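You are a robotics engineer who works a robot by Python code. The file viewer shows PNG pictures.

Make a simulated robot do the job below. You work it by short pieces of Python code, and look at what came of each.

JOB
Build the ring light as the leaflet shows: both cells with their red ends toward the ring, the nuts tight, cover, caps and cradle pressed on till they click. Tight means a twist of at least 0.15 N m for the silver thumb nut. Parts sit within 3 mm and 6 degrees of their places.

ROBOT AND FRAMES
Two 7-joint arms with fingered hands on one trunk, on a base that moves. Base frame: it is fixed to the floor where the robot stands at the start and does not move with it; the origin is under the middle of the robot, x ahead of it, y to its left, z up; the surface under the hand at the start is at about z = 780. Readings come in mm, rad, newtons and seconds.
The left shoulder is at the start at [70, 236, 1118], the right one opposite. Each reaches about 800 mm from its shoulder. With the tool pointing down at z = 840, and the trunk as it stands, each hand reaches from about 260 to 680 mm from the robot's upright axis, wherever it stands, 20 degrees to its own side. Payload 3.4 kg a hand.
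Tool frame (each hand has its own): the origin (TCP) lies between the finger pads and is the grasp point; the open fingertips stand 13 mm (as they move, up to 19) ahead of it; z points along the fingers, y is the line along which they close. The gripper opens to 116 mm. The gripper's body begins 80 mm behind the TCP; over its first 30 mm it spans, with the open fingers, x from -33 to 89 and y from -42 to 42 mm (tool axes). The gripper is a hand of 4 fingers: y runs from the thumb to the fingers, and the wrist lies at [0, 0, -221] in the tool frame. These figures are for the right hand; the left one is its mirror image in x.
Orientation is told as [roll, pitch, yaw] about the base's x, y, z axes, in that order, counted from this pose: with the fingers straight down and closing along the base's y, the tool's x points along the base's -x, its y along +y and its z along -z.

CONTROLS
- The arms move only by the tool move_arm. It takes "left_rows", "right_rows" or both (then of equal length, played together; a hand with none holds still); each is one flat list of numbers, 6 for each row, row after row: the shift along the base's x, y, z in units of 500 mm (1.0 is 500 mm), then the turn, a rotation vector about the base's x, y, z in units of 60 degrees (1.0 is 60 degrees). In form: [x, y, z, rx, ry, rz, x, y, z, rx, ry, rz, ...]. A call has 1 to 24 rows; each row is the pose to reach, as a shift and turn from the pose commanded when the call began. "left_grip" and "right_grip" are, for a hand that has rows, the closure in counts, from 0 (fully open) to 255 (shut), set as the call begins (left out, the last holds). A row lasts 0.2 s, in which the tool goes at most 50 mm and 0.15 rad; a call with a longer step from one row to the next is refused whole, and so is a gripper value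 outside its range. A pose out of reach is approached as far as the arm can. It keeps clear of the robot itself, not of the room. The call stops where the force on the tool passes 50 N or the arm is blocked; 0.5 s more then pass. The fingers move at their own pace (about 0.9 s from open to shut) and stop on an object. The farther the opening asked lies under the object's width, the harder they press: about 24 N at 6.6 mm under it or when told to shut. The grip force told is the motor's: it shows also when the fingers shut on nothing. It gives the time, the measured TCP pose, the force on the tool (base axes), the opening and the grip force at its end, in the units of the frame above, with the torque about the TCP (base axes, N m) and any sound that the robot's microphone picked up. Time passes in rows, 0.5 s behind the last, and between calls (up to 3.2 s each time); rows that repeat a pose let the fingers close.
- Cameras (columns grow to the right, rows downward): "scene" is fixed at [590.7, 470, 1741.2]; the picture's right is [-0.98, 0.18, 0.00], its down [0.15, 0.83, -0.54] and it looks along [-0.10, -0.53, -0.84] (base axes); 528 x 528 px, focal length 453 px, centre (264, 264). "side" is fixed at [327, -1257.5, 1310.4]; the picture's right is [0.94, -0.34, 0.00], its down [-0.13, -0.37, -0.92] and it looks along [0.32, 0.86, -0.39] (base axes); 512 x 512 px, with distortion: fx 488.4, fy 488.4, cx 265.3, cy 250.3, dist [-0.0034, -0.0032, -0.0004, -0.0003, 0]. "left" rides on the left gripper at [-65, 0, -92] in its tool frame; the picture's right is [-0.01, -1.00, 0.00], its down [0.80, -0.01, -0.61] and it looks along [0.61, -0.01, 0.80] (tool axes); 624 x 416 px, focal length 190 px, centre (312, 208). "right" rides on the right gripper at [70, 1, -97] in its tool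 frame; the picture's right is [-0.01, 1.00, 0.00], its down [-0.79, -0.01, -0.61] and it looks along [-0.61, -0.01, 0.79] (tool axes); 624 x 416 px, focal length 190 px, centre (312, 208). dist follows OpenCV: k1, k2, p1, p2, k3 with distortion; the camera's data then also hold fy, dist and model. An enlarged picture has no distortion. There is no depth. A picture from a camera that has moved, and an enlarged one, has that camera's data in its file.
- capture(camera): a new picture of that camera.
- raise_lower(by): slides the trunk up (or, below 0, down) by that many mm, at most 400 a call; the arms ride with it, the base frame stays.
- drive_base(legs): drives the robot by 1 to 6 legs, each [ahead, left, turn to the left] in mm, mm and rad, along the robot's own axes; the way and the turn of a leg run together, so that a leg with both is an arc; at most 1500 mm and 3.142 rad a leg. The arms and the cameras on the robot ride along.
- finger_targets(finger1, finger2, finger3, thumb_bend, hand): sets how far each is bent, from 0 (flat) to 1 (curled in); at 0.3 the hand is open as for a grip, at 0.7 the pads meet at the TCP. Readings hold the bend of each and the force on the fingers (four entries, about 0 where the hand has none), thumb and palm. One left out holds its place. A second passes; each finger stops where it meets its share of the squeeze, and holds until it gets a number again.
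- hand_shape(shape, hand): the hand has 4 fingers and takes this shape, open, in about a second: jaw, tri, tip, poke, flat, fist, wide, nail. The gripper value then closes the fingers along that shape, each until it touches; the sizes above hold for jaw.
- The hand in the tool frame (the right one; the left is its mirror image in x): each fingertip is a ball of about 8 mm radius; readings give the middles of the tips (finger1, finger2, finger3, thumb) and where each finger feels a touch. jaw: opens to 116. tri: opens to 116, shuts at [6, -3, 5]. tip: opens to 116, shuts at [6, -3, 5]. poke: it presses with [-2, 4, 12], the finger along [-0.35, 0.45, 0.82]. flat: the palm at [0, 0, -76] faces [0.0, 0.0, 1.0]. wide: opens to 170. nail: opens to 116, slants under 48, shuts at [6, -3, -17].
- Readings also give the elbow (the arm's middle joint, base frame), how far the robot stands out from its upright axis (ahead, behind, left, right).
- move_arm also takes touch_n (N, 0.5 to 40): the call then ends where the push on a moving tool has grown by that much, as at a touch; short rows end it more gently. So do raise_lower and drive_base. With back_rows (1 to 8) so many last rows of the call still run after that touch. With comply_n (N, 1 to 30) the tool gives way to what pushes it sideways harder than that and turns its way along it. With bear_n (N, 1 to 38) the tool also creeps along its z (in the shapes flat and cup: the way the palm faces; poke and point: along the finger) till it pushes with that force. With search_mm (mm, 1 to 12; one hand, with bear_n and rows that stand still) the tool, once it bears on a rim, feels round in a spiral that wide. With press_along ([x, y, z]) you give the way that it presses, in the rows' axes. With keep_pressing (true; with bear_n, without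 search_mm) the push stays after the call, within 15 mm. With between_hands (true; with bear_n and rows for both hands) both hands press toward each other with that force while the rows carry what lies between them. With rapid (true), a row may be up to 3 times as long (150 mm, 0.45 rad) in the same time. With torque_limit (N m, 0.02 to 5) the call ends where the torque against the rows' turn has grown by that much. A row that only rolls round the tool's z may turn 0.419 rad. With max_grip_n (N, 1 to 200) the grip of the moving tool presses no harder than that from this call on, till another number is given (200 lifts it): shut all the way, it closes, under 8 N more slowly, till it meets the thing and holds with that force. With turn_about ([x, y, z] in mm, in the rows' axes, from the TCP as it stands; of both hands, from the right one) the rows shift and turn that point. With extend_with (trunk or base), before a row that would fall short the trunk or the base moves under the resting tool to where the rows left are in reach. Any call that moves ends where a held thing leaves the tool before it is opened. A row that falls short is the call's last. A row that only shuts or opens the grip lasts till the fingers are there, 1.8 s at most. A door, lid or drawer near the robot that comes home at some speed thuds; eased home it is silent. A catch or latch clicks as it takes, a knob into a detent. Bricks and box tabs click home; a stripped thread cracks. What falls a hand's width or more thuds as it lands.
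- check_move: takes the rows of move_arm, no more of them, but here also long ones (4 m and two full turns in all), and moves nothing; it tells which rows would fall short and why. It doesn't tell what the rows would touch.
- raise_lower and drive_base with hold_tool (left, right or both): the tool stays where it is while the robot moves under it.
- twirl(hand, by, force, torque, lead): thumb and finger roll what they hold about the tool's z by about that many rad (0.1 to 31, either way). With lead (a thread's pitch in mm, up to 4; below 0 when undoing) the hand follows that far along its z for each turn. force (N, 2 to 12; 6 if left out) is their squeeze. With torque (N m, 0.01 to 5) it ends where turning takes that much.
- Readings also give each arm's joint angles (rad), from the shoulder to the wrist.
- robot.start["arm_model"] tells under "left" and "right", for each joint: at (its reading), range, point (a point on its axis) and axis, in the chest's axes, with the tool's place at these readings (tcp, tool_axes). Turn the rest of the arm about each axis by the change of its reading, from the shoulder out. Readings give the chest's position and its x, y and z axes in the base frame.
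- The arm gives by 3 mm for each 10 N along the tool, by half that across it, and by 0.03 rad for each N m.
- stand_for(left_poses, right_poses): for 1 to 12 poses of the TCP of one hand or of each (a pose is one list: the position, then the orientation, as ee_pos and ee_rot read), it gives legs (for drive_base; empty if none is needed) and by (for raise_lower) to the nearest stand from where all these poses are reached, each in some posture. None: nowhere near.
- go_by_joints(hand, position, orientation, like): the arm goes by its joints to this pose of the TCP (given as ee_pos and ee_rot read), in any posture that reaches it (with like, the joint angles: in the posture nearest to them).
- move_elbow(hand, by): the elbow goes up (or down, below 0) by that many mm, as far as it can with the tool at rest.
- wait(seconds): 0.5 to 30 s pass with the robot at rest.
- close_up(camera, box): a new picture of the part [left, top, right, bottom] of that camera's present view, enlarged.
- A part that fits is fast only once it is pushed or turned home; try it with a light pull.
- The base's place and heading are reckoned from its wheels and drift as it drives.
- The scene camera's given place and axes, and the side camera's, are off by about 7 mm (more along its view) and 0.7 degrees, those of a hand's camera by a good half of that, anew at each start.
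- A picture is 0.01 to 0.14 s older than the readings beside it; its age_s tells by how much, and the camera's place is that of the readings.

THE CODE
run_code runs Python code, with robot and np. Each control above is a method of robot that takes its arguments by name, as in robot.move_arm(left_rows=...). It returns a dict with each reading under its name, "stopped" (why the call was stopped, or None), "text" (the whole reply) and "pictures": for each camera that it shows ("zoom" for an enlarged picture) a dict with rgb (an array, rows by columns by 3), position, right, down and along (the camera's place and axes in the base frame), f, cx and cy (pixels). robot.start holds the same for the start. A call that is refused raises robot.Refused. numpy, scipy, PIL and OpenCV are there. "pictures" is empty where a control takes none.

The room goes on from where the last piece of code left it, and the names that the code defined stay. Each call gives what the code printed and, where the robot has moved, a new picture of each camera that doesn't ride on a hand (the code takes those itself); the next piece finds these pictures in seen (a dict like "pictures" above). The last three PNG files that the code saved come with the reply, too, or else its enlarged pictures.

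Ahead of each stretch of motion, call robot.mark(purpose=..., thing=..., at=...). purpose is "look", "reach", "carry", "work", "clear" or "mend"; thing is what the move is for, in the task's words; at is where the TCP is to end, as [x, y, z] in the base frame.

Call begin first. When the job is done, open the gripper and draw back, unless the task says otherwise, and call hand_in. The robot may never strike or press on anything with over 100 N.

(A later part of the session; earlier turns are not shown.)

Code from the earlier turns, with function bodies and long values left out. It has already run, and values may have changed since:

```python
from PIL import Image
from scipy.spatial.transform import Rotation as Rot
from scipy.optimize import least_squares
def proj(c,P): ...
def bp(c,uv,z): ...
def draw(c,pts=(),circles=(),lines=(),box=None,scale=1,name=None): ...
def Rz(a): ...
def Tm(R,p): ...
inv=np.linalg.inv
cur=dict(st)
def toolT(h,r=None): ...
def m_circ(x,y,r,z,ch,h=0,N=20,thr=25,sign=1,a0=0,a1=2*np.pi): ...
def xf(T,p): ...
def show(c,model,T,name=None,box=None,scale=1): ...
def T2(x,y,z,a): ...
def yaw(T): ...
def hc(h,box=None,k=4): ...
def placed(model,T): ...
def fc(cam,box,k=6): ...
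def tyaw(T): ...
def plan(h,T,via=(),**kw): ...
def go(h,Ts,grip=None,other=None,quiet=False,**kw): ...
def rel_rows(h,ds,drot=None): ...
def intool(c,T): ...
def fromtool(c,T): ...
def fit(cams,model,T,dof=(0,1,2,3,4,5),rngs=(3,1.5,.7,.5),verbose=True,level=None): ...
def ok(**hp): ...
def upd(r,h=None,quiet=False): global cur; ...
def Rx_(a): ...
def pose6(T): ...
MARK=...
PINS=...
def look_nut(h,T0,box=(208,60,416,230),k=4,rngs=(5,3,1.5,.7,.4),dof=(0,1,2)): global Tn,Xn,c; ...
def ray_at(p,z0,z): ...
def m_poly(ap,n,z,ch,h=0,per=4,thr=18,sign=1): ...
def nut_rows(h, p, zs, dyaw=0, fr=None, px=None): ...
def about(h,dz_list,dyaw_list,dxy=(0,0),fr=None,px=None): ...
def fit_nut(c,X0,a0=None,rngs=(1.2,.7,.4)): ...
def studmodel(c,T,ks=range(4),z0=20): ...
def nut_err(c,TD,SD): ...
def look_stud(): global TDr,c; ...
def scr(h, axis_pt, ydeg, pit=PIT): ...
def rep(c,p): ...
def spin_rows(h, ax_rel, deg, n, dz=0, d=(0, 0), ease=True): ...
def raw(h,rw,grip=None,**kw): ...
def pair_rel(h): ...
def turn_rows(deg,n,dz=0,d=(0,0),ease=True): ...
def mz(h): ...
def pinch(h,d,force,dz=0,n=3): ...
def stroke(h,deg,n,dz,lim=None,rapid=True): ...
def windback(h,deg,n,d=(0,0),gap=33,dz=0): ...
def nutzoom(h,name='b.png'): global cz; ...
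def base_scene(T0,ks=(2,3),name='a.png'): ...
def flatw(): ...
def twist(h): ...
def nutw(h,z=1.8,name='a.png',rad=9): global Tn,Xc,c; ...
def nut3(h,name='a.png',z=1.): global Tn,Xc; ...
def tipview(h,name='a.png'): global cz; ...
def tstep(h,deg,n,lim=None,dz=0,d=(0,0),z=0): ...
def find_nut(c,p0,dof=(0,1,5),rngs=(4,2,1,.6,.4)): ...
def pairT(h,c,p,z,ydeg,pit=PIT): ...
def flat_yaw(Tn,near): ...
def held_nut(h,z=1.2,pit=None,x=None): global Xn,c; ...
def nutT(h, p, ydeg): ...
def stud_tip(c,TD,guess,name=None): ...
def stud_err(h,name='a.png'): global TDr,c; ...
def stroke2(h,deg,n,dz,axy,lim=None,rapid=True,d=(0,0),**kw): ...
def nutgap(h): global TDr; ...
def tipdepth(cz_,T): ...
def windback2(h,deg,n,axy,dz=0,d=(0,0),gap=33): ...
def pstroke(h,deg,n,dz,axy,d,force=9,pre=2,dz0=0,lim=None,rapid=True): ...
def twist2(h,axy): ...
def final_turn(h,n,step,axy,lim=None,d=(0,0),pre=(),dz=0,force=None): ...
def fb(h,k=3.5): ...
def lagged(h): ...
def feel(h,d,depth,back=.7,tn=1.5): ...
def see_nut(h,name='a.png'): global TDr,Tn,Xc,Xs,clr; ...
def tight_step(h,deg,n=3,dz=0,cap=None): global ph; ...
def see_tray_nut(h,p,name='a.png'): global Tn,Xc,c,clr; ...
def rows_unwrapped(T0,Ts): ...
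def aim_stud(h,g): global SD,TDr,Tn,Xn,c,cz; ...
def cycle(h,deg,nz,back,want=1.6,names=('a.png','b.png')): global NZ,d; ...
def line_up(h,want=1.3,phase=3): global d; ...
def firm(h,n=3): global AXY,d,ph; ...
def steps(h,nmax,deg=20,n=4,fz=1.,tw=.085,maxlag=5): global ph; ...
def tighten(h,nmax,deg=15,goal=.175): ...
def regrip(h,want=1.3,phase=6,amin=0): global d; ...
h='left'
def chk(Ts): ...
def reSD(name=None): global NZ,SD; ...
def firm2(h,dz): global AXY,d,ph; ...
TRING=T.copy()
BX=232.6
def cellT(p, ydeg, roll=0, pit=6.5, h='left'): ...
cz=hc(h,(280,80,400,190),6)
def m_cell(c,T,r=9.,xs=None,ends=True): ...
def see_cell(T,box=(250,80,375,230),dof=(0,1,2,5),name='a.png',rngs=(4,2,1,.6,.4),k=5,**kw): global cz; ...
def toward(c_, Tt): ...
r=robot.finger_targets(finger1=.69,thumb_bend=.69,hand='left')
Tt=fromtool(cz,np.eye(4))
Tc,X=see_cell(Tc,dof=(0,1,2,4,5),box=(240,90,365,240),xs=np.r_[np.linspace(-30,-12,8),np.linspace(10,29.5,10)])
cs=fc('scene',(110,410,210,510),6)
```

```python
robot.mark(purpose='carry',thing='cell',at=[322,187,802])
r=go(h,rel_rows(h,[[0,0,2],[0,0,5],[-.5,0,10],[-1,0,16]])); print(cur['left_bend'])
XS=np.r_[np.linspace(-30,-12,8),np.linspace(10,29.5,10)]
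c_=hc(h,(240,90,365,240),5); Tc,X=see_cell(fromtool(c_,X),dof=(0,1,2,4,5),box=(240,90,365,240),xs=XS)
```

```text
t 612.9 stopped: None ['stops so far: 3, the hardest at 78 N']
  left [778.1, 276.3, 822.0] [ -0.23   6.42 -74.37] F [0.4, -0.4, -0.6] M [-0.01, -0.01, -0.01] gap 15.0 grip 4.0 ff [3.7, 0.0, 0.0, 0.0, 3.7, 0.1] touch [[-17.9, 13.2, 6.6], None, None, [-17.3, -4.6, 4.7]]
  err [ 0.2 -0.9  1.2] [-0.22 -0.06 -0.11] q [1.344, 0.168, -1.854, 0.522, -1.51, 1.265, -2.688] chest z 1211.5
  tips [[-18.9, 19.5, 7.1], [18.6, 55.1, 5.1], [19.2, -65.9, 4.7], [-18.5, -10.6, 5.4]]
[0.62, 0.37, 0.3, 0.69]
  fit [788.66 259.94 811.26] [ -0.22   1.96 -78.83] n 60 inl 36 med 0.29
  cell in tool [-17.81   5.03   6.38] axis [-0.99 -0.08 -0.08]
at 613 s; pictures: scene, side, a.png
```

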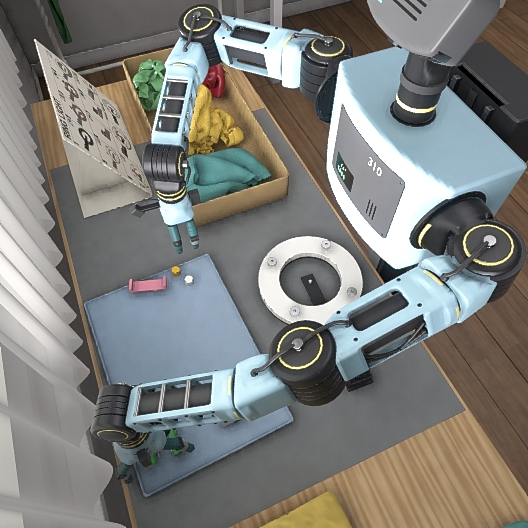

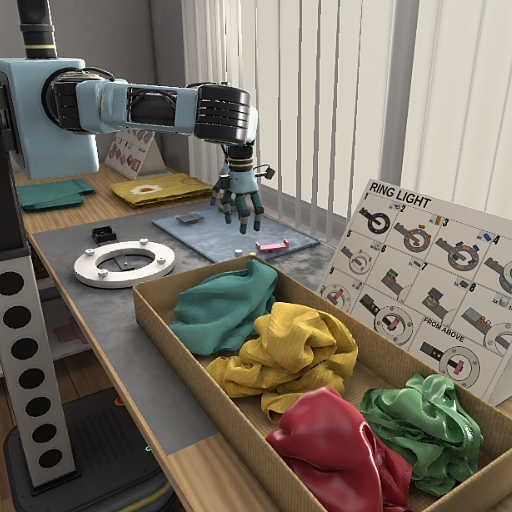

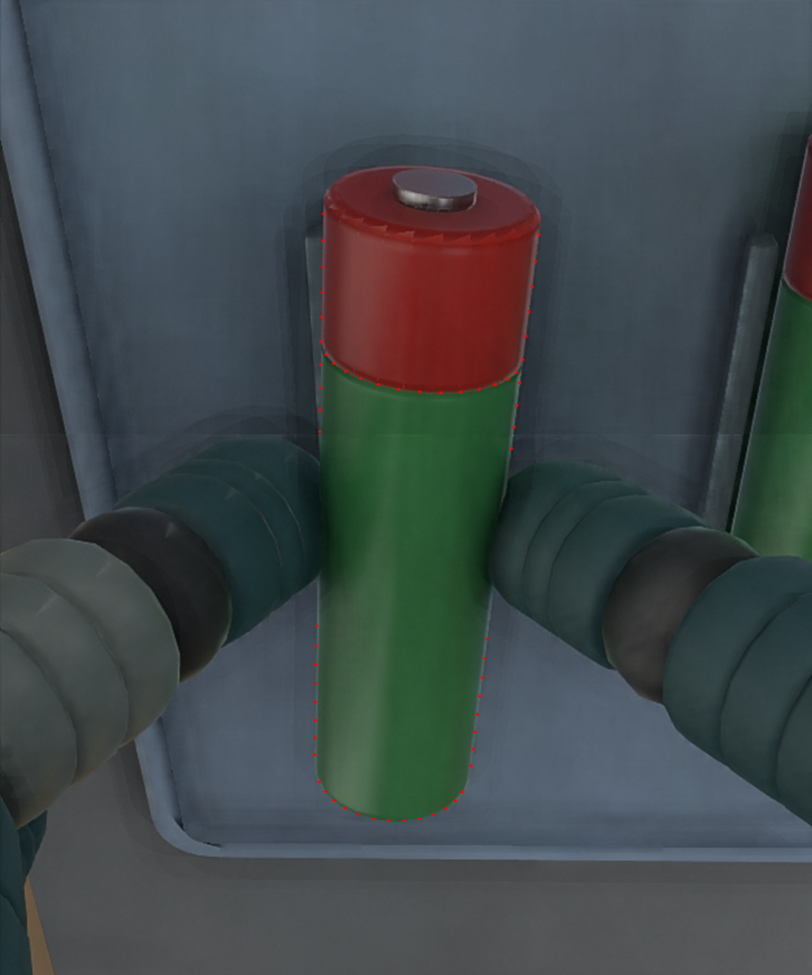

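```python
r=go(h,rel_rows(h,[[-1,-.5,3],[-4,-1.5,8],[-7,-2.5,11]]),max_grip_n=24); print(cur['left_bend'])
c_=hc(h,(240,90,365,240),5); Tc,X=see_cell(fromtool(c_,X),dof=(0,1,2,4,5),box=(240,90,365,240),xs=XS)
```

```text
t 614.8 stopped: None ['stops so far: 3, the hardest at 78 N']
  left [771.0, 272.6, 832.7] [ -0.29   6.3  -74.43] F [1.1, -0.1, 0.4] M [-0.01, 0.01, 0.0] gap 14.4 grip 5.6 ff [6.1, 0.0, 0.0, 0.0, 6.0, 0.1] touch [[-16.8, 17.6, 7.0], None, None, [-15.6, -1.2, 2.9]]
  err [0.1 1.2 0.3] [ 0.13 -0.02  0.05] q [1.384, 0.244, -1.862, 0.681, -1.522, 1.274, -2.611] chest z 1211.5
  tips [[-18.9, 22.5, 8.1], [18.6, 55.1, 5.1], [19.2, -65.9, 4.7], [-15.4, -5.3, 2.0]]
[0.59, 0.37, 0.3, 0.69]
  fit [787.19 260.81 820.93] [ -0.43   4.26 -86.44] n 61 inl 49 med 0.27
  cell in tool [-15.3    8.77   7.14] axis [-0.98 -0.2  -0.03]
at 615 s; pictures: scene, side, a.png
```

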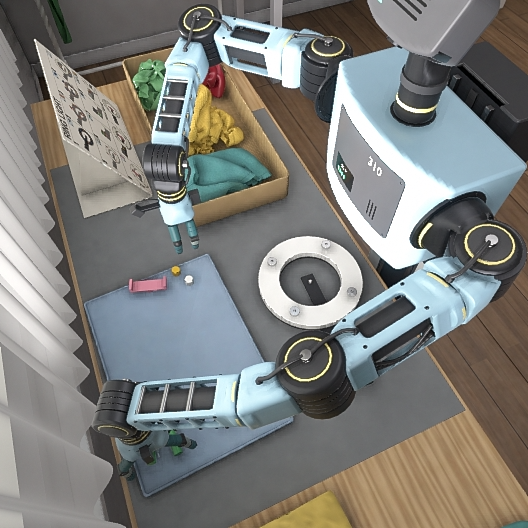

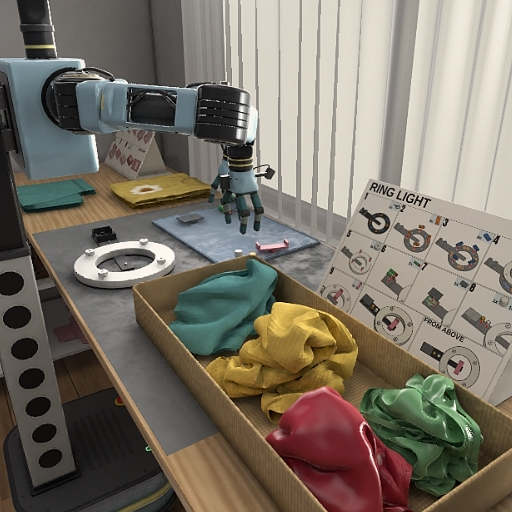

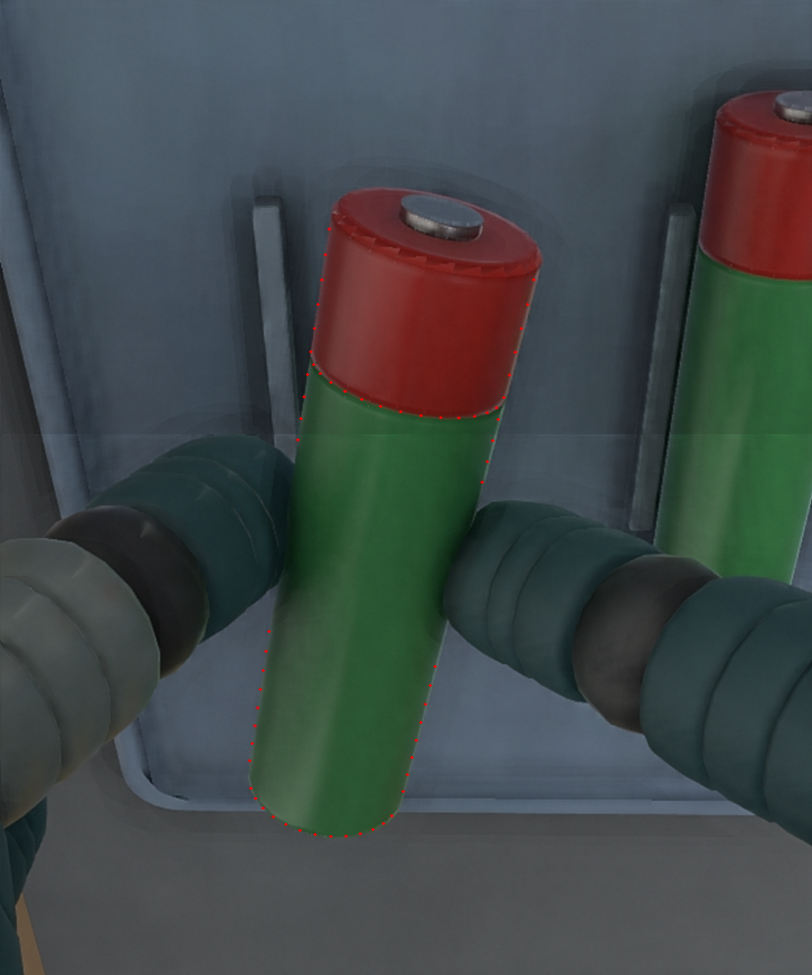

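```python
zc=790.7
a=bp(cz,np.array([267,205])/1.3,zc); b=bp(cz,np.array([285,430])/1.3,zc); u=(a-b)/np.linalg.norm(a-b); print(a,b,np.degrees(np.arctan2(u[1],u[0])))
a2=bp(cz,np.array([682,210])/1.3,zc); b2=bp(cz,np.array([641,528])/1.3,zc); print(a2,b2,np.linalg.norm(a2-b2),np.degrees(np.arctan2(*(a2-b2)[1::-1])))
ya=np.radians(-74.3); ux=np.array([np.cos(ya),np.sin(ya),0]); uy=np.array([-ux[1],ux[0],0])
home=a-ux*19.3-uy*10.35; home[2]=796.0; print(home,Tc[:3,3])
print('thumb, finger1 in cell frame',xf(inv(X),np.array(cur['left_fingertips'])))
```

```text
[804.62 242.11 790.7 ] [797.95 267.36 790.7 ] -75.18828932973379
[762.22 230.26 790.7 ] [751.55 268.27 790.7 ] 39.47734575738444 -74.32321285143667
[789.43 257.89 796.  ] [787.19 260.81 820.93]
thumb, finger1 in cell frame [[  0.68  14.16  -1.26]
 [-42.56  38.48   2.76]
 [-18.41 -80.06   4.67]
 [  3.15 -13.65   5.31]]
at 615 s; pictures: none, as the robot has not moved
```

```python
robot.mark(purpose='mend',thing='cell',at=[785,274,807])
Tg=toward(cz,T2(home[0],home[1],home[2]+7,np.radians(-74.4))@inv(X@Tm(Rot.from_matrix(Tc[:3,:3].T@Rot.from_euler('yz',[np.arcsin(-Tc[2,0]),yaw(Tc)]).as_matrix()).as_matrix(),[0,0,0])))
print(Tg[:3,3],np.degrees(tyaw(Tg)),Tg[:3,2])
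P=plan(h,Tg,v=7,w=.07,rwin=(0,.8)); print(len(P),ok(left=P))
r=go(h,P)
c_=hc(h,(240,90,365,240),5); Tc,X=see_cell(fromtool(c_,X),dof=(0,1,2,4,5),box=(240,90,365,240),xs=XS)
```

```text
[770.93 267.47 813.83] -62.45582669775662 [-0.04  0.02 -1.  ]
4 ok
t 616.0 stopped: None ['stops so far: 3, the hardest at 78 N']
  left [772.0, 267.9, 814.5] [ -1.09   2.12 -62.4 ] F [0.3, -0.3, 0.3] M [0.03, 0.02, -0.02] gap 14.4 grip 5.6 ff [6.2, 0.0, 0.0, 0.1, 6.0, 0.1] touch [[-17.3, 16.9, 7.1], None, None, [-16.2, -0.8, 3.1]]
  err [-1.07 -0.43 -0.67] [-0.02  0.08 -0.05] q [1.326, 0.215, -1.817, 0.571, -1.47, 1.243, -2.498] chest z 1211.5
  tips [[-18.9, 22.5, 8.1], [18.6, 55.1, 5.1], [19.2, -65.9, 4.7], [-15.4, -5.3, 2.0]]
  fit [789.37 256.25 805.85] [ -0.27  -1.29 -74.21] n 62 inl 49 med 0.16
  cell in tool [-16.25   8.53   5.45] axis [-0.98 -0.2  -0.05]
at 616 s; pictures: scene, side, a.png
```

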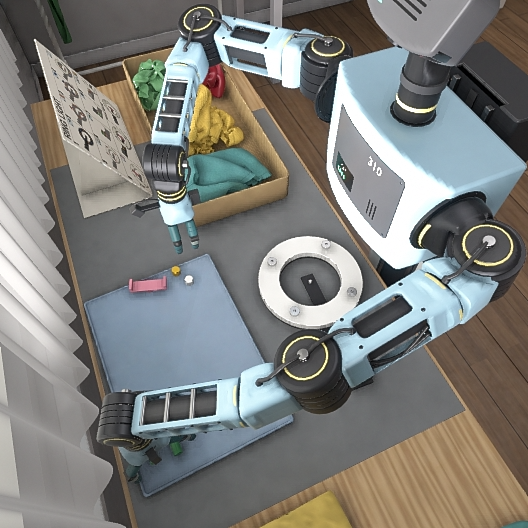

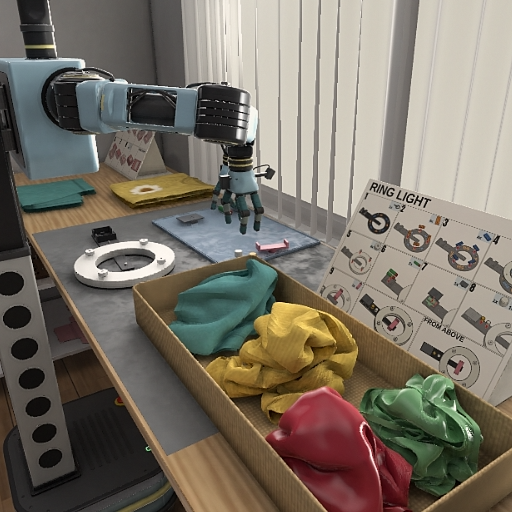

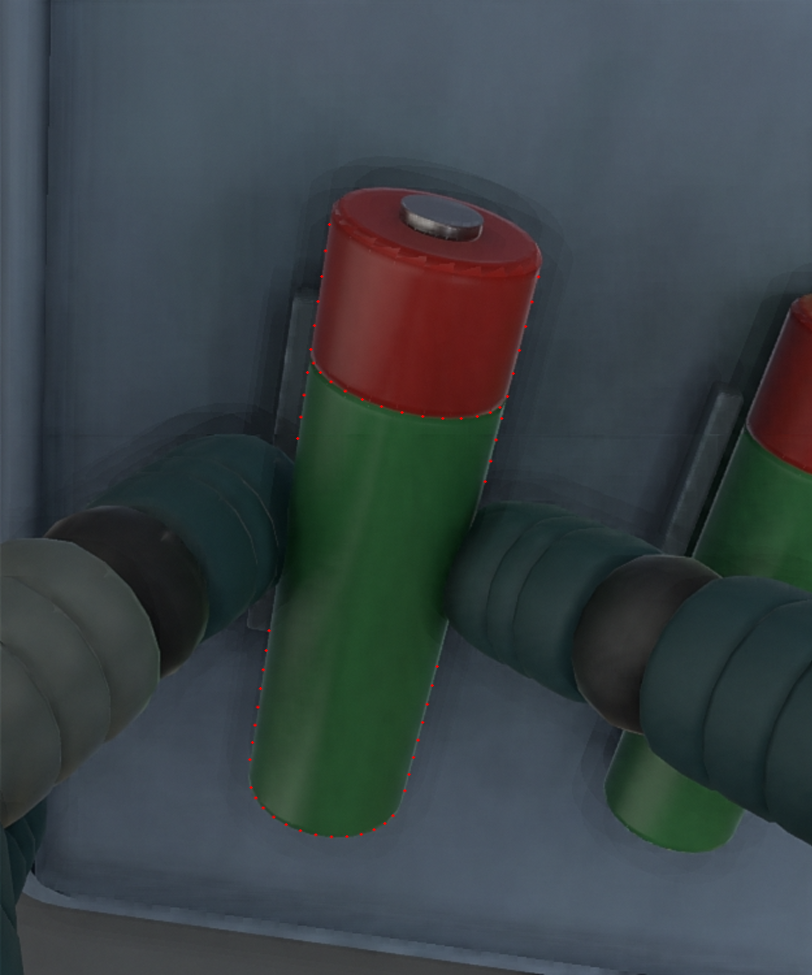

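```python
Xa=X.copy()
def level_X(X,Tt):   # the cell's frame in the tool, rolled about its axis so that its z is as near up as can be for the tool pose Tt
    Tw=Tt@X; x=Tw[:3,0]; y=np.cross([0,0,1],x); y/=np.linalg.norm(y); Tw[:3,:3]=np.stack([x,y,np.cross(x,y)],1); return inv(Tt)@Tw
Xa=level_X(Xa,fromtool(cz,np.eye(4)))
def slotT(TR,y,z,roll=0,X_=None):  # tool pose: cell centre over the slot at ring y, z over the floor; roll>0 leans the wrist to world +x
    return TR@Tm(Rz(np.pi)@Rx_(-np.radians(roll)),[BX,y,z])@inv(Xa if X_ is None else X_)
for roll in(0,8,14):
    for z in(12,30,45):
        T=slotT(TRING,-14.7,z,roll); print(roll,z,xf(T,np.array([0,0,-221.])).round(0),ok(left=[cellT(np.array([550,200,850]),-66),T])[:110])
T=slotT(TRING,-14.7,12,0); print(xf(inv(TRING)@T,np.array(cur['left_fingertips'])))
```

```text
0 12 [ 354.  176. 1024.] left hand would fall short: row 2 (row 2: joint 4 at its end (1 is at the shoulder); short by 35.0 mm and 0.01
0 30 [ 354.  176. 1042.] left hand would fall short: row 2 (row 2: joint 4 at its end (1 is at the shoulder); short by 56.0 mm and 0.01
0 45 [ 354.  176. 1057.] left hand would fall short: row 2 (row 2: joint 4 at its end (1 is at the shoulder); short by 66.0 mm and 0.01
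8 12 [ 386.  181. 1023.] ok
8 30 [ 386.  181. 1041.] left hand would fall short: row 2 (row 2: joint 4 at its end (1 is at the shoulder); short by 20.0 mm and 0.01
8 45 [ 386.  181. 1056.] left hand would fall short: row 2 (row 2: joint 4 at its end (1 is at the shoulder); short by 38.0 mm and 0.03
14 12 [ 409.  186. 1019.] ok
14 30 [ 409.  186. 1037.] ok
14 45 [ 409.  186. 1052.] ok
[[233.01 -28.85   9.03]
 [276.15 -53.21  13.81]
 [252.    65.33  15.78]
 [230.42  -1.08  15.67]]
at 616 s; pictures: scene, side
```

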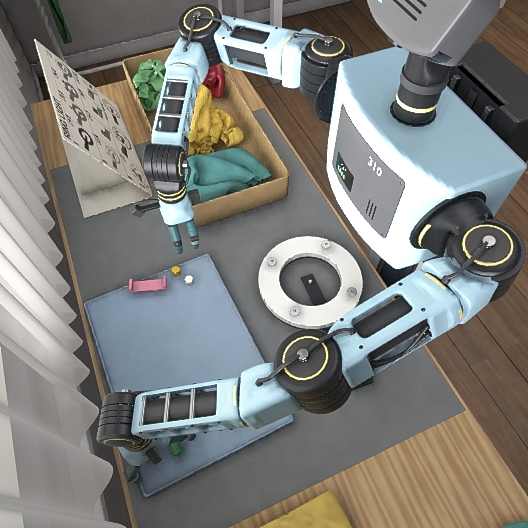

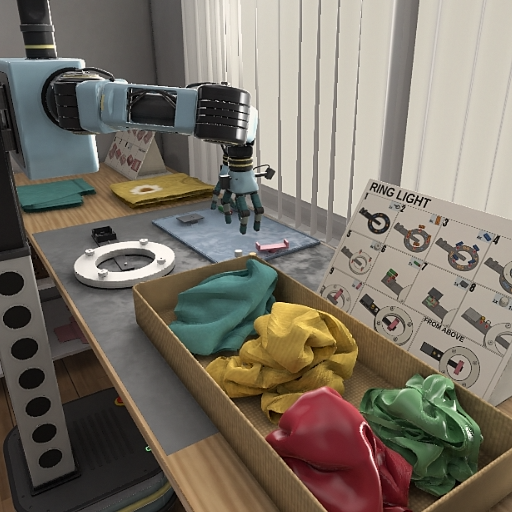

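```python
robot.mark(purpose='carry',thing='cell',at=[346,186,805])
r=robot.raise_lower(by=80); upd(r,h); print(cur['left_fingertips'],cur['chest position'])
c_=hc(h,(240,90,365,240),5); Tc,X=see_cell(fromtool(c_,Xa),dof=(0,1,2,4,5),box=(240,90,365,240),xs=XS)
Th=slotT(TRING,-14.7,47,0); p0=toolT(h)[:3,3]
P=plan(h,Th,via=[(p0+Th[:3,3])/2+[0,0,-12]],v=30); print(len(P),ok(left=P)); print(np.array([T[:3,3] for T in P]).round(0))
```

```text
t 617.6 stopped: None ['stops so far: 3, the hardest at 78 N']
  left [774.1, 266.6, 892.5] [ -1.09   2.12 -62.4 ] F [0.6, 0.8, 0.1] M [0.01, 0.03, 0.02] gap 14.4 grip 6.1 ff [6.1, 0.0, 0.1, 0.0, 6.0, 0.0] touch [[-17.2, 17.1, 7.3], None, None, [-16.3, -1.1, 2.6]]
[[-18.9, 22.5, 8.1], [18.6, 55.1, 5.1], [19.2, -65.9, 4.7], [-15.4, -5.3, 2.0]] [223.8, -53.2, 1293.0]
  fit [787.82 258.67 882.68] [ -0.14   0.19 -74.46] n 60 inl 48 med 0.25
  cell in tool [-15.18   8.79   7.29] axis [-0.98 -0.21 -0.03]
17 ok
[[765. 265. 891.]
 [746. 261. 887.]
 [718. 256. 882.]
 [689. 251. 877.]
 [661. 245. 872.]
 [633. 240. 867.]
 [604. 235. 861.]
 [576. 229. 857.]
 [548. 224. 853.]
 [519. 219. 851.]
 [490. 213. 849.]
 [462. 208. 846.]
 [433. 203. 844.]
 [404. 197. 842.]
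 [376. 192. 840.]
 [357. 188. 839.]
 [347. 187. 838.]]
at 618 s; pictures: scene, side, a.png
```

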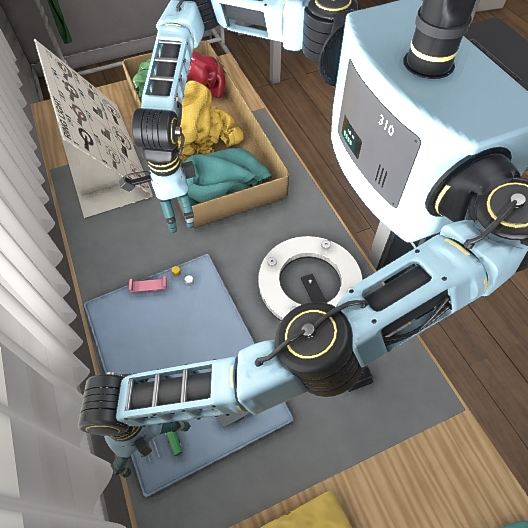

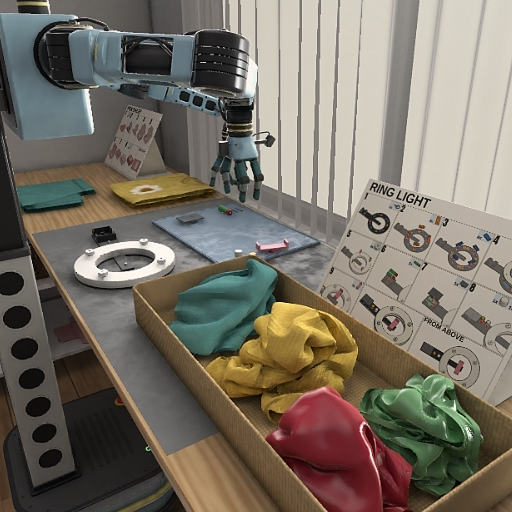

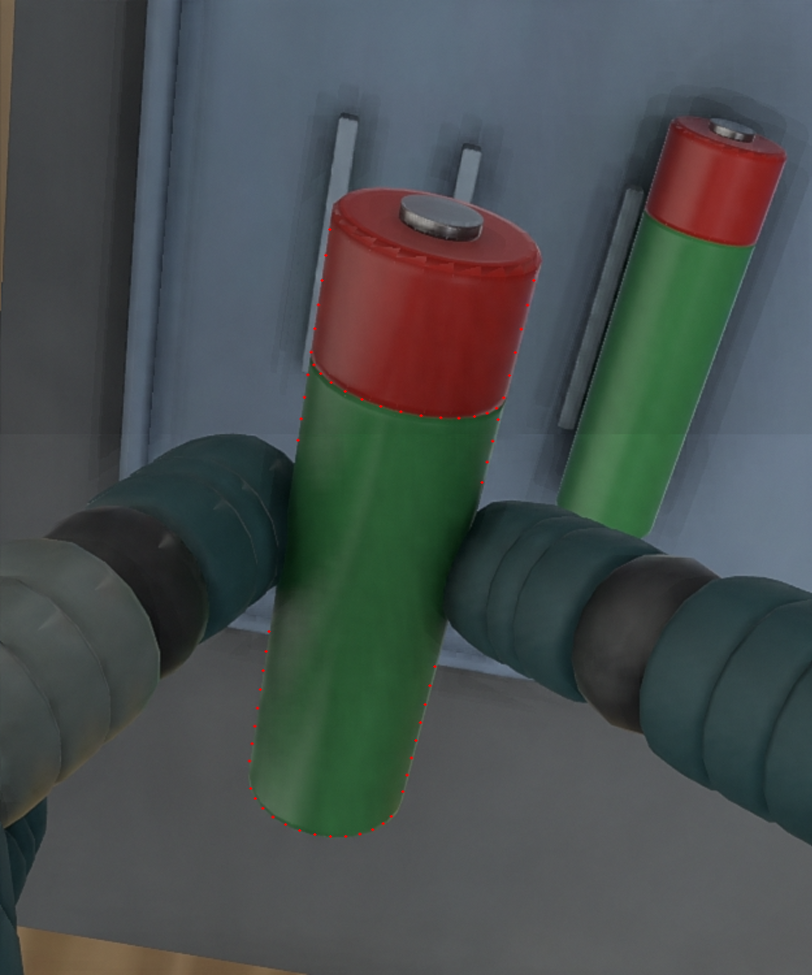

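```python
r=go(h,P)
c=hc(h,(208,40,416,250),5); Image.fromarray(np.clip(255*(c['rgb']/255.)**.6,0,255).astype(np.uint8)).save('a.png'); print(cur['left_elbow'])
```

```text
t 622.2 stopped: None ['stops so far: 3, the hardest at 78 N']
  left [346.2, 187.7, 841.6] [ -0.8    3.38 -67.84] F [0.4, -0.3, -0.6] M [0.0, 0.0, -0.01] gap 14.1 grip 5.4 ff [5.8, 0.0, 0.0, 0.1, 5.6, 0.1] touch [[-18.5, 16.9, 7.9], None, None, [-16.0, -0.5, 2.2]]
  err [ 0.77 -1.15 -3.19] [ 0.01 -0.08 -0.05] q [1.089, 1.072, -2.243, 2.431, -2.611, 1.213, -1.281] chest z 1293.1
  tips [[-18.9, 22.5, 8.1], [18.6, 55.1, 5.1], [19.2, -65.9, 4.7], [-15.4, -5.3, 2.0]]
[314.5, 441.4, 1205.9]
at 622 s; pictures: scene, side, a.png
```

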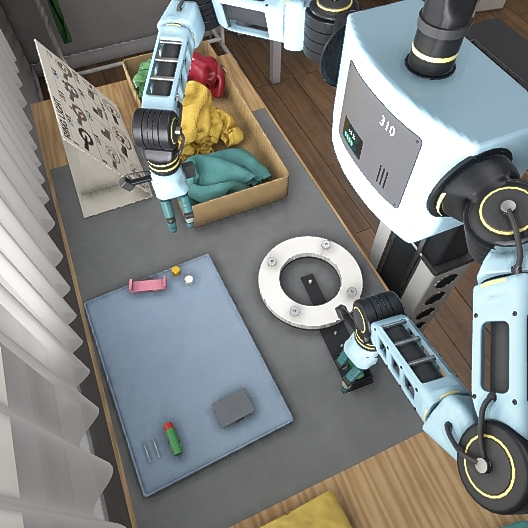

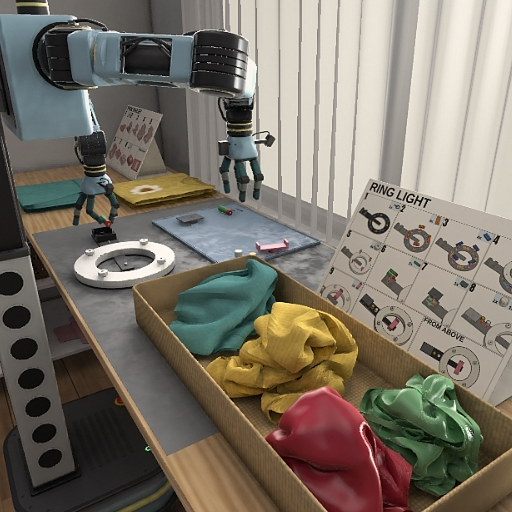

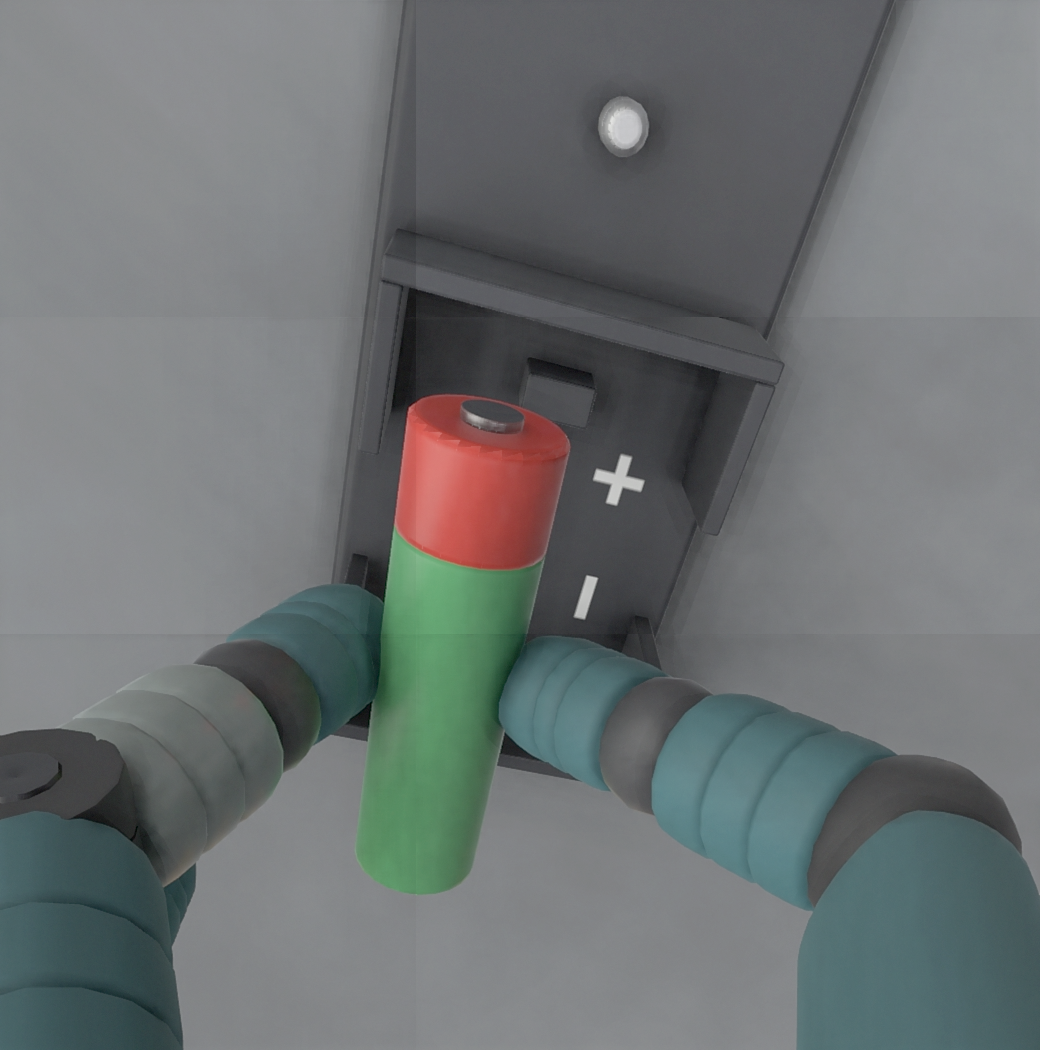

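```python
def bright(c,g=.6):
    c=dict(c); c.pop('_f',None); c['rgb']=np.clip(255*(c['rgb']/255.)**g,0,255); return c
def m_line(a,b,n,N=10,thr=6,ch='any'):
    a=np.array(a,float); b=np.array(b,float); t=(b-a)/np.linalg.norm(b-a)
    return dict(p=a+np.linspace(0,1,N)[:,None]*(b-a),n=np.tile(np.array(n,float),(N,1)),t=np.tile(t,(N,1)),ch=ch,h=0,thr=thr)
c=bright(hc(h,(208,0,416,250),5))
T,_=fit(c,MARK[:3]+PINS[1:],TRING,dof=(0,1,5),rngs=(5,3,2,1)); T,_=fit(c,MARK[:3]+PINS[1:],T,dof=(0,1,2,5),rngs=(1,.5,.3))
show(c,MARK[:3]+PINS[1:],T,'a.png'); TB=T.copy(); Ti=inv(T)
off=np.array([0,200.])
pts={'outer L':(383,257),'outer R':(783,363),'inner L':(381,279),'inner R':(779,383),'side L in':(403,287),'side R in':(757,382),'side L end o':(359,449),'side L end i':(378,453),'side R end i':(703,528),'side R end o':(718,534),'far L o':(353,554),'far L i':(368,557),'far R i':(635,617),'far R o':(649,620)}
for H in(19,20,21):
    print(H,{k:xf(Ti,bp(c,np.array(v)+off,T[2,3]+H))[:2].round(1).tolist() for k,v in pts.items()})
print([xf(Ti,bp(c,np.array(v)+off,T[2,3])).round(1) for v in[(398,230),(684,482),(696,521),(622,648),(405,10),(893,10)]])
```

```text
fit [393.91 -56.03 784.9 ] [  0.     0.   100.67] n 71 inl 53 med 0.55
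  fit [393.89 -55.66 783.81] [  0.     0.   100.74] n 71 inl 58 med 0.4
19 {'outer L': [195.4, -25.6], 'outer R': [196.3, 27.9], 'inner L': [197.9, -25.6], 'inner R': [198.7, 28.4], 'side L in': [198.1, -22.8], 'side R in': [199.2, 25.4], 'side L end o': [219.3, -26.0], 'side L end i': [219.3, -23.4], 'side R end i': [220.0, 25.1], 'side R end o': [220.4, 27.6], 'far L o': [234.8, -25.3], 'far L i': [234.8, -23.0], 'far R i': [236.1, 19.4], 'far R o': [236.1, 21.7]}
20 {'outer L': [195.2, -25.6], 'outer R': [196.1, 27.6], 'inner L': [197.7, -25.5], 'inner R': [198.5, 28.0], 'side L in': [197.9, -22.7], 'side R in': [199.0, 25.1], 'side L end o': [218.9, -26.0], 'side L end i': [218.9, -23.3], 'side R end i': [219.7, 24.8], 'side R end o': [220.1, 27.3], 'far L o': [234.4, -25.2], 'far L i': [234.4, -23.0], 'far R i': [235.6, 19.1], 'far R o': [235.6, 21.5]}
21 {'outer L': [195.1, -25.5], 'outer R': [195.9, 27.3], 'inner L': [197.5, -25.5], 'inner R': [198.3, 27.7], 'side L in': [197.7, -22.7], 'side R in': [198.8, 24.8], 'side L end o': [218.6, -25.9], 'side L end i': [218.5, -23.3], 'side R end i': [219.3, 24.5], 'side R end o': [219.7, 26.9], 'far L o': [233.9, -25.1], 'far L i': [233.9, -22.9], 'far R i': [235.1, 18.9], 'far R o': [235.1, 21.2]}
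[array([195.2, -25.3,   0. ]), array([220.1,  25.1,   0. ]), array([225.9,  29.2,   0. ]), array([251.6,  23.8,   0. ]), array([172. , -27.6,   0. ]), array([159. ,  31.6,   0. ])]
at 622 s; pictures: a.png
```

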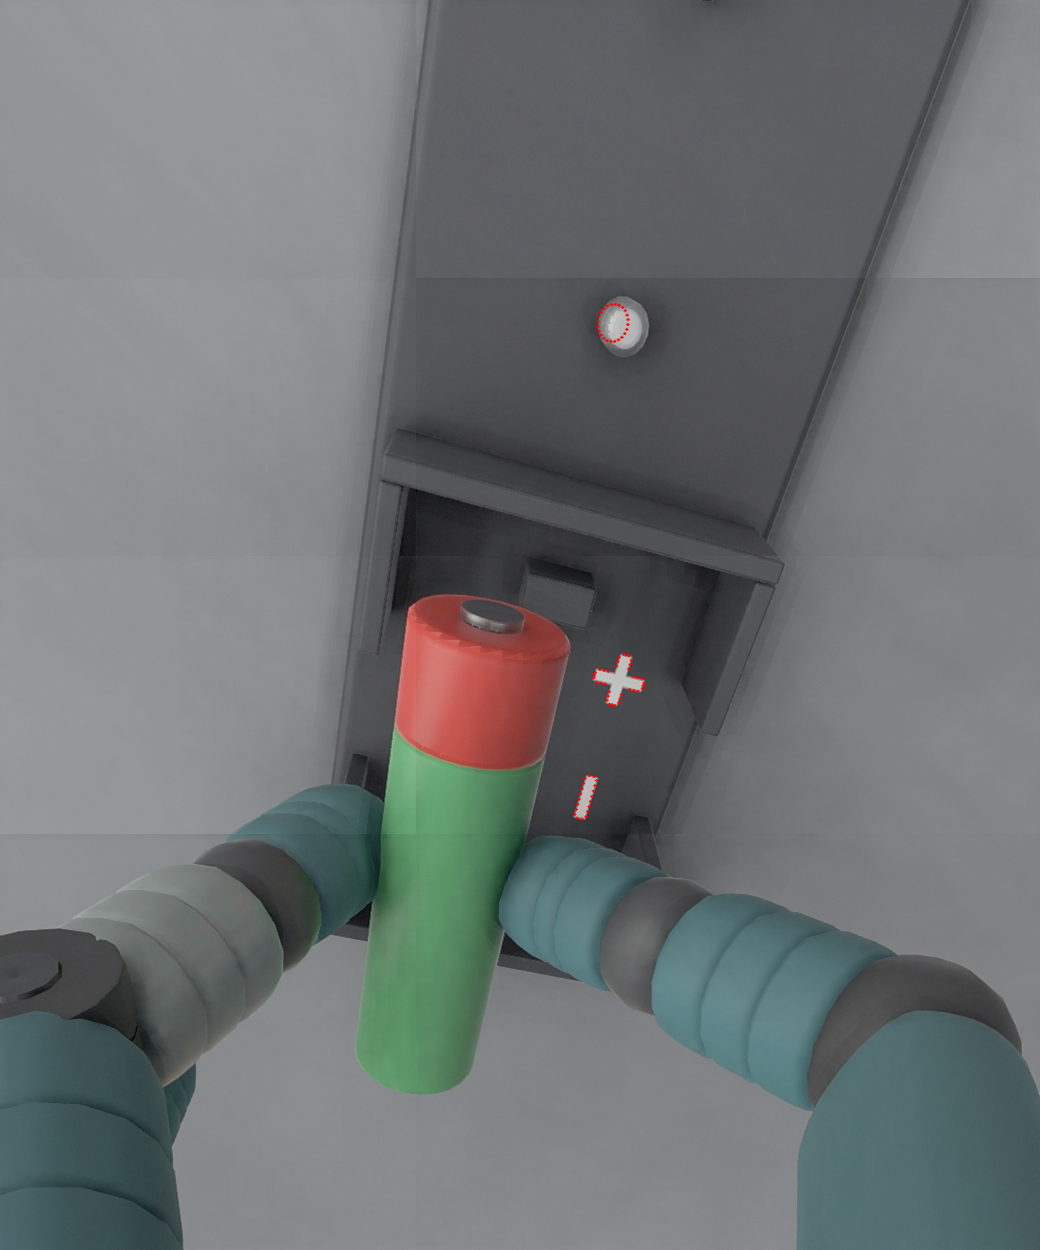

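```python
obs=[(lambda q:[q[0]-q[2]-q[5],-q[3]-q[5],q[4]],(383,257)),(lambda q:[q[0]-q[2]-q[5],q[3]+q[5],q[4]],(783,363)),(lambda q:[q[0]-q[2],-q[3]-q[5],q[4]],(381,279)),(lambda q:[q[0]-q[2],q[3]+q[5],q[4]],(779,383)),
(lambda q:[q[0]-q[2],-q[3],q[4]],(403,286)),(lambda q:[q[0]-q[2],q[3],q[4]],(757,380)),(lambda q:[q[0]-q[1],-q[3]-q[5],q[4]],(359,449)),(lambda q:[q[0]-q[1],-q[3],q[4]],(378,453)),(lambda q:[q[0]-q[1],q[3],q[4]],(703,529)),(lambda q:[q[0]-q[1],q[3]+q[5],q[4]],(718,534)),
(lambda q:[q[0]+q[1],-q[3]-q[5],0],(353,554)),(lambda q:[q[0]+q[1],-q[3],0],(368,557)),(lambda q:[q[0]+q[1],q[3],0],(635,617)),(lambda q:[q[0]+q[1],q[3]+q[5],0],(649,620)),(lambda q:[q[0]-q[2]-q[5],-q[3]-q[5],0],(398,230)),(lambda q:[q[0]-q[1],q[3],0],(684,482)),
(lambda q:[222.1,14.6,0],(618.5,479.5)),(lambda q:[243.3,14.6,0],(585.5,597.5)),(lambda q:[177,0,6.2],(625.5,126.5)),(lambda q:[222.1,14.6,0],(618.5,479.5)),(lambda q:[243.3,14.6,0],(585.5,597.5)),(lambda q:[177,0,6.2],(625.5,126.5))]
def res(v):
    T=T2(v[0],v[1],v[2],v[3]); return np.concatenate([proj(c,xf(T,np.array(f(v[4:]),float)))-(np.array(p)+off) for f,p in obs])
s=least_squares(res,[*TB[:3,3],yaw(TB),232.6,12.3,33.7,24.1,19.6,2.6],loss='soft_l1'); print(s.x[:3],np.degrees(s.x[3]),s.x[4:],res(s.x).round(1))
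TB=T2(*s.x[:4])
```

```text
[388.41 -56.59 782.56] 99.50406019569641 [232.44  12.49  33.92  24.3   19.62   2.62] [ 1.1 -1.1  0.8  1.3  0.1  0.2 -3.1  1.7 -1.3 -1.3  0.9 -0.1  0.1 -0.4 -0.3  0.  -1.4  0.6 -0.  -0.6 -0.1  0.6  0.1  0.9  0.1 -1.  -0.2 -1.  -1.2 -0.  -1.8
 -0.3  3.8  1.4  0.8 -0.8 -0.2  0.1  3.8  1.4  0.8 -0.8 -0.2  0.1]
at 622 s; pictures: none, as the robot has not moved
```

```python
BX=232.45; HB=19.6
def box_model(which='LR'):
    m=[m_line([BX-33.9,-22,HB],[BX-33.9,22,HB],[1,0,0],16),m_line([BX-36.5,-24,HB],[BX-36.5,24,HB],[-1,0,0],12,thr=3)]
    for s in([-1] if 'L' in which else [])+([1] if 'R' in which else []):
        m+=[m_line([BX-32,s*24.3,HB],[BX-13.5,s*24.3,HB],[0,-s,0],8,thr=4),m_line([BX-35,s*26.9,HB],[BX-13.5,s*26.9,HB],[0,s,0],8,thr=4),m_line([BX-12.5,s*24.8,HB],[BX-12.5,s*26.4,HB],[1,0,0],3,thr=4)]
    return m
PINB=[m_circ(177,0,3.1,5.0,'any',N=20,thr=12)]
def m_cell2(c,T):
    m=m_cell(c,T,xs=XS); a=np.linspace(0,2*np.pi,24,endpoint=False); o=xf(inv(T),c['position']); a0=np.arctan2(o[2],o[1])
    def arc(x,rr,a): return dict(p=np.stack([np.full_like(a,x),rr*np.cos(a),rr*np.sin(a)],1),n=np.tile([1.,0,0],(len(a),1)),t=np.stack([0*a,-np.sin(a),np.cos(a)],1),ch='any',h=0,thr=14)
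    return m+[arc(32.4,3.4,a0+np.pi+np.linspace(-1.2,1.2,9)),arc(31.1,8.7,a0+np.pi+np.r_[np.linspace(-1.3,-.6,5),np.linspace(.6,1.3,5)])]
def see_slot(y,marks,which='LR',name='a.png',refit=True,box=(234,30,390,240),rngs=(2,1,.5,.3)):
    global c,TB,Xa,Tc
    c=bright(hc(h,box,6)); M=box_model(which)+marks+PINB
    TB,_=fit(c,M,TB,dof=(0,1,5),rngs=rngs[:2],verbose=False); TB,_=fit(c,M,TB,dof=(0,1,2,5),rngs=rngs[1:])
    Tc=fromtool(c,Xa)
    if refit:
        for rg in(1,.6,.4): Tc,_=fit(c,m_cell2(c,Tc),Tc,dof=(0,1,2,4,5),rngs=(rg,),verbose=rg==.4)
        Xa=level_X(intool(c,Tc),fromtool(c,np.eye(4)))
    Q=inv(TB)@Tc; e=Q[:3,3]-[BX,y,9]; ax=-Q[:3,0]
    print('  cell - seat (ring axes)',e,'yaw',np.degrees(np.arctan2(ax[1],ax[0])).round(2),'green end up',np.degrees(np.arcsin(ax[2])).round(2),'| nub gap',(xf(Q,np.array([32.4,0,0]))[0]-(BX-33.9)).round(2),'| in tool',Xa[:3,3])
    if name: show(c,placed(M,TB)+[{**g_,'p':xf(Tc,g_['p'])} for g_ in m_cell2(c,Tc)],np.eye(4),name)
    return e
e=see_slot(-14.7,MARK[:3])
```

```text
fit [388.48 -56.56 782.82] [ 0.   0.  99.5] n 133 inl 82 med 0.57
  fit [359.87 176.35 832.4 ] [  0.06   0.04 -78.42] n 77 inl 56 med 0.32
  cell - seat (ring axes) [ 1.99  4.5  40.57] yaw 2.08 green end up 0.04 | nub gap 3.52 | in tool [-16.34   8.61   5.35]
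at 622 s; pictures: a.png
```

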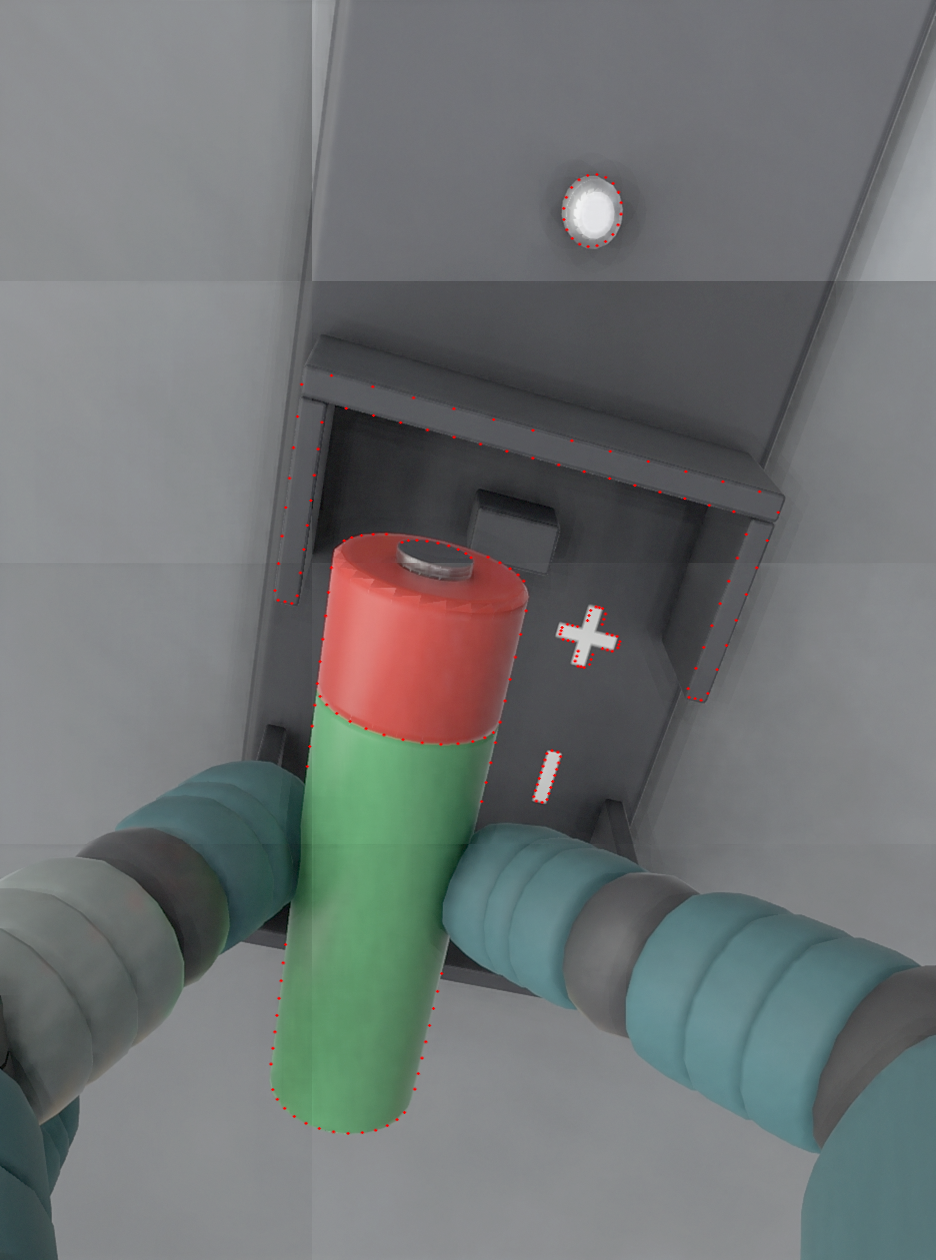

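```python
Tg=toward(c,slotT(TB,-14.7,31.5,0))
P=plan(h,Tg,via=[Tg[:3,3]+[0,0,7]],v=8,w=.05,rwin=(0,.7)); print(len(P),ok(left=P))
r=go(h,P); e=see_slot(-14.7,MARK[:3])
```

```text
4 ok
t 623.4 stopped: None ['stops so far: 3, the hardest at 78 N']
  left [350.3, 185.4, 820.8] [ -0.86   3.44 -69.84] F [0.5, -0.7, -0.7] M [0.01, 0.04, -0.02] gap 14.1 grip 5.6 ff [5.8, 0.0, 0.0, 0.1, 5.7, 0.0] touch [[-18.1, 17.2, 6.1], None, None, [-15.8, -0.6, 2.9]]
  err [1.1  1.58 2.72] [-0.08 -0.08 -0.08] q [1.063, 1.014, -2.239, 2.356, -2.613, 1.18, -1.297] chest z 1293.1
  tips [[-18.9, 22.5, 8.1], [18.6, 55.1, 5.1], [19.2, -65.9, 4.7], [-15.4, -5.3, 2.0]]
  fit [389.27 -56.09 782.97] [ 0.    0.   99.38] n 115 inl 51 med 1.3
  fit [365.54 174.25 813.91] [ -0.16   0.16 -80.4 ] n 77 inl 67 med 0.25
  cell - seat (ring axes) [-1.32  0.55 21.94] yaw 0.22 green end up 0.16 | nub gap 0.17 | in tool [-16.37   8.61   5.27]
at 623 s; pictures: scene, side, a.png
```

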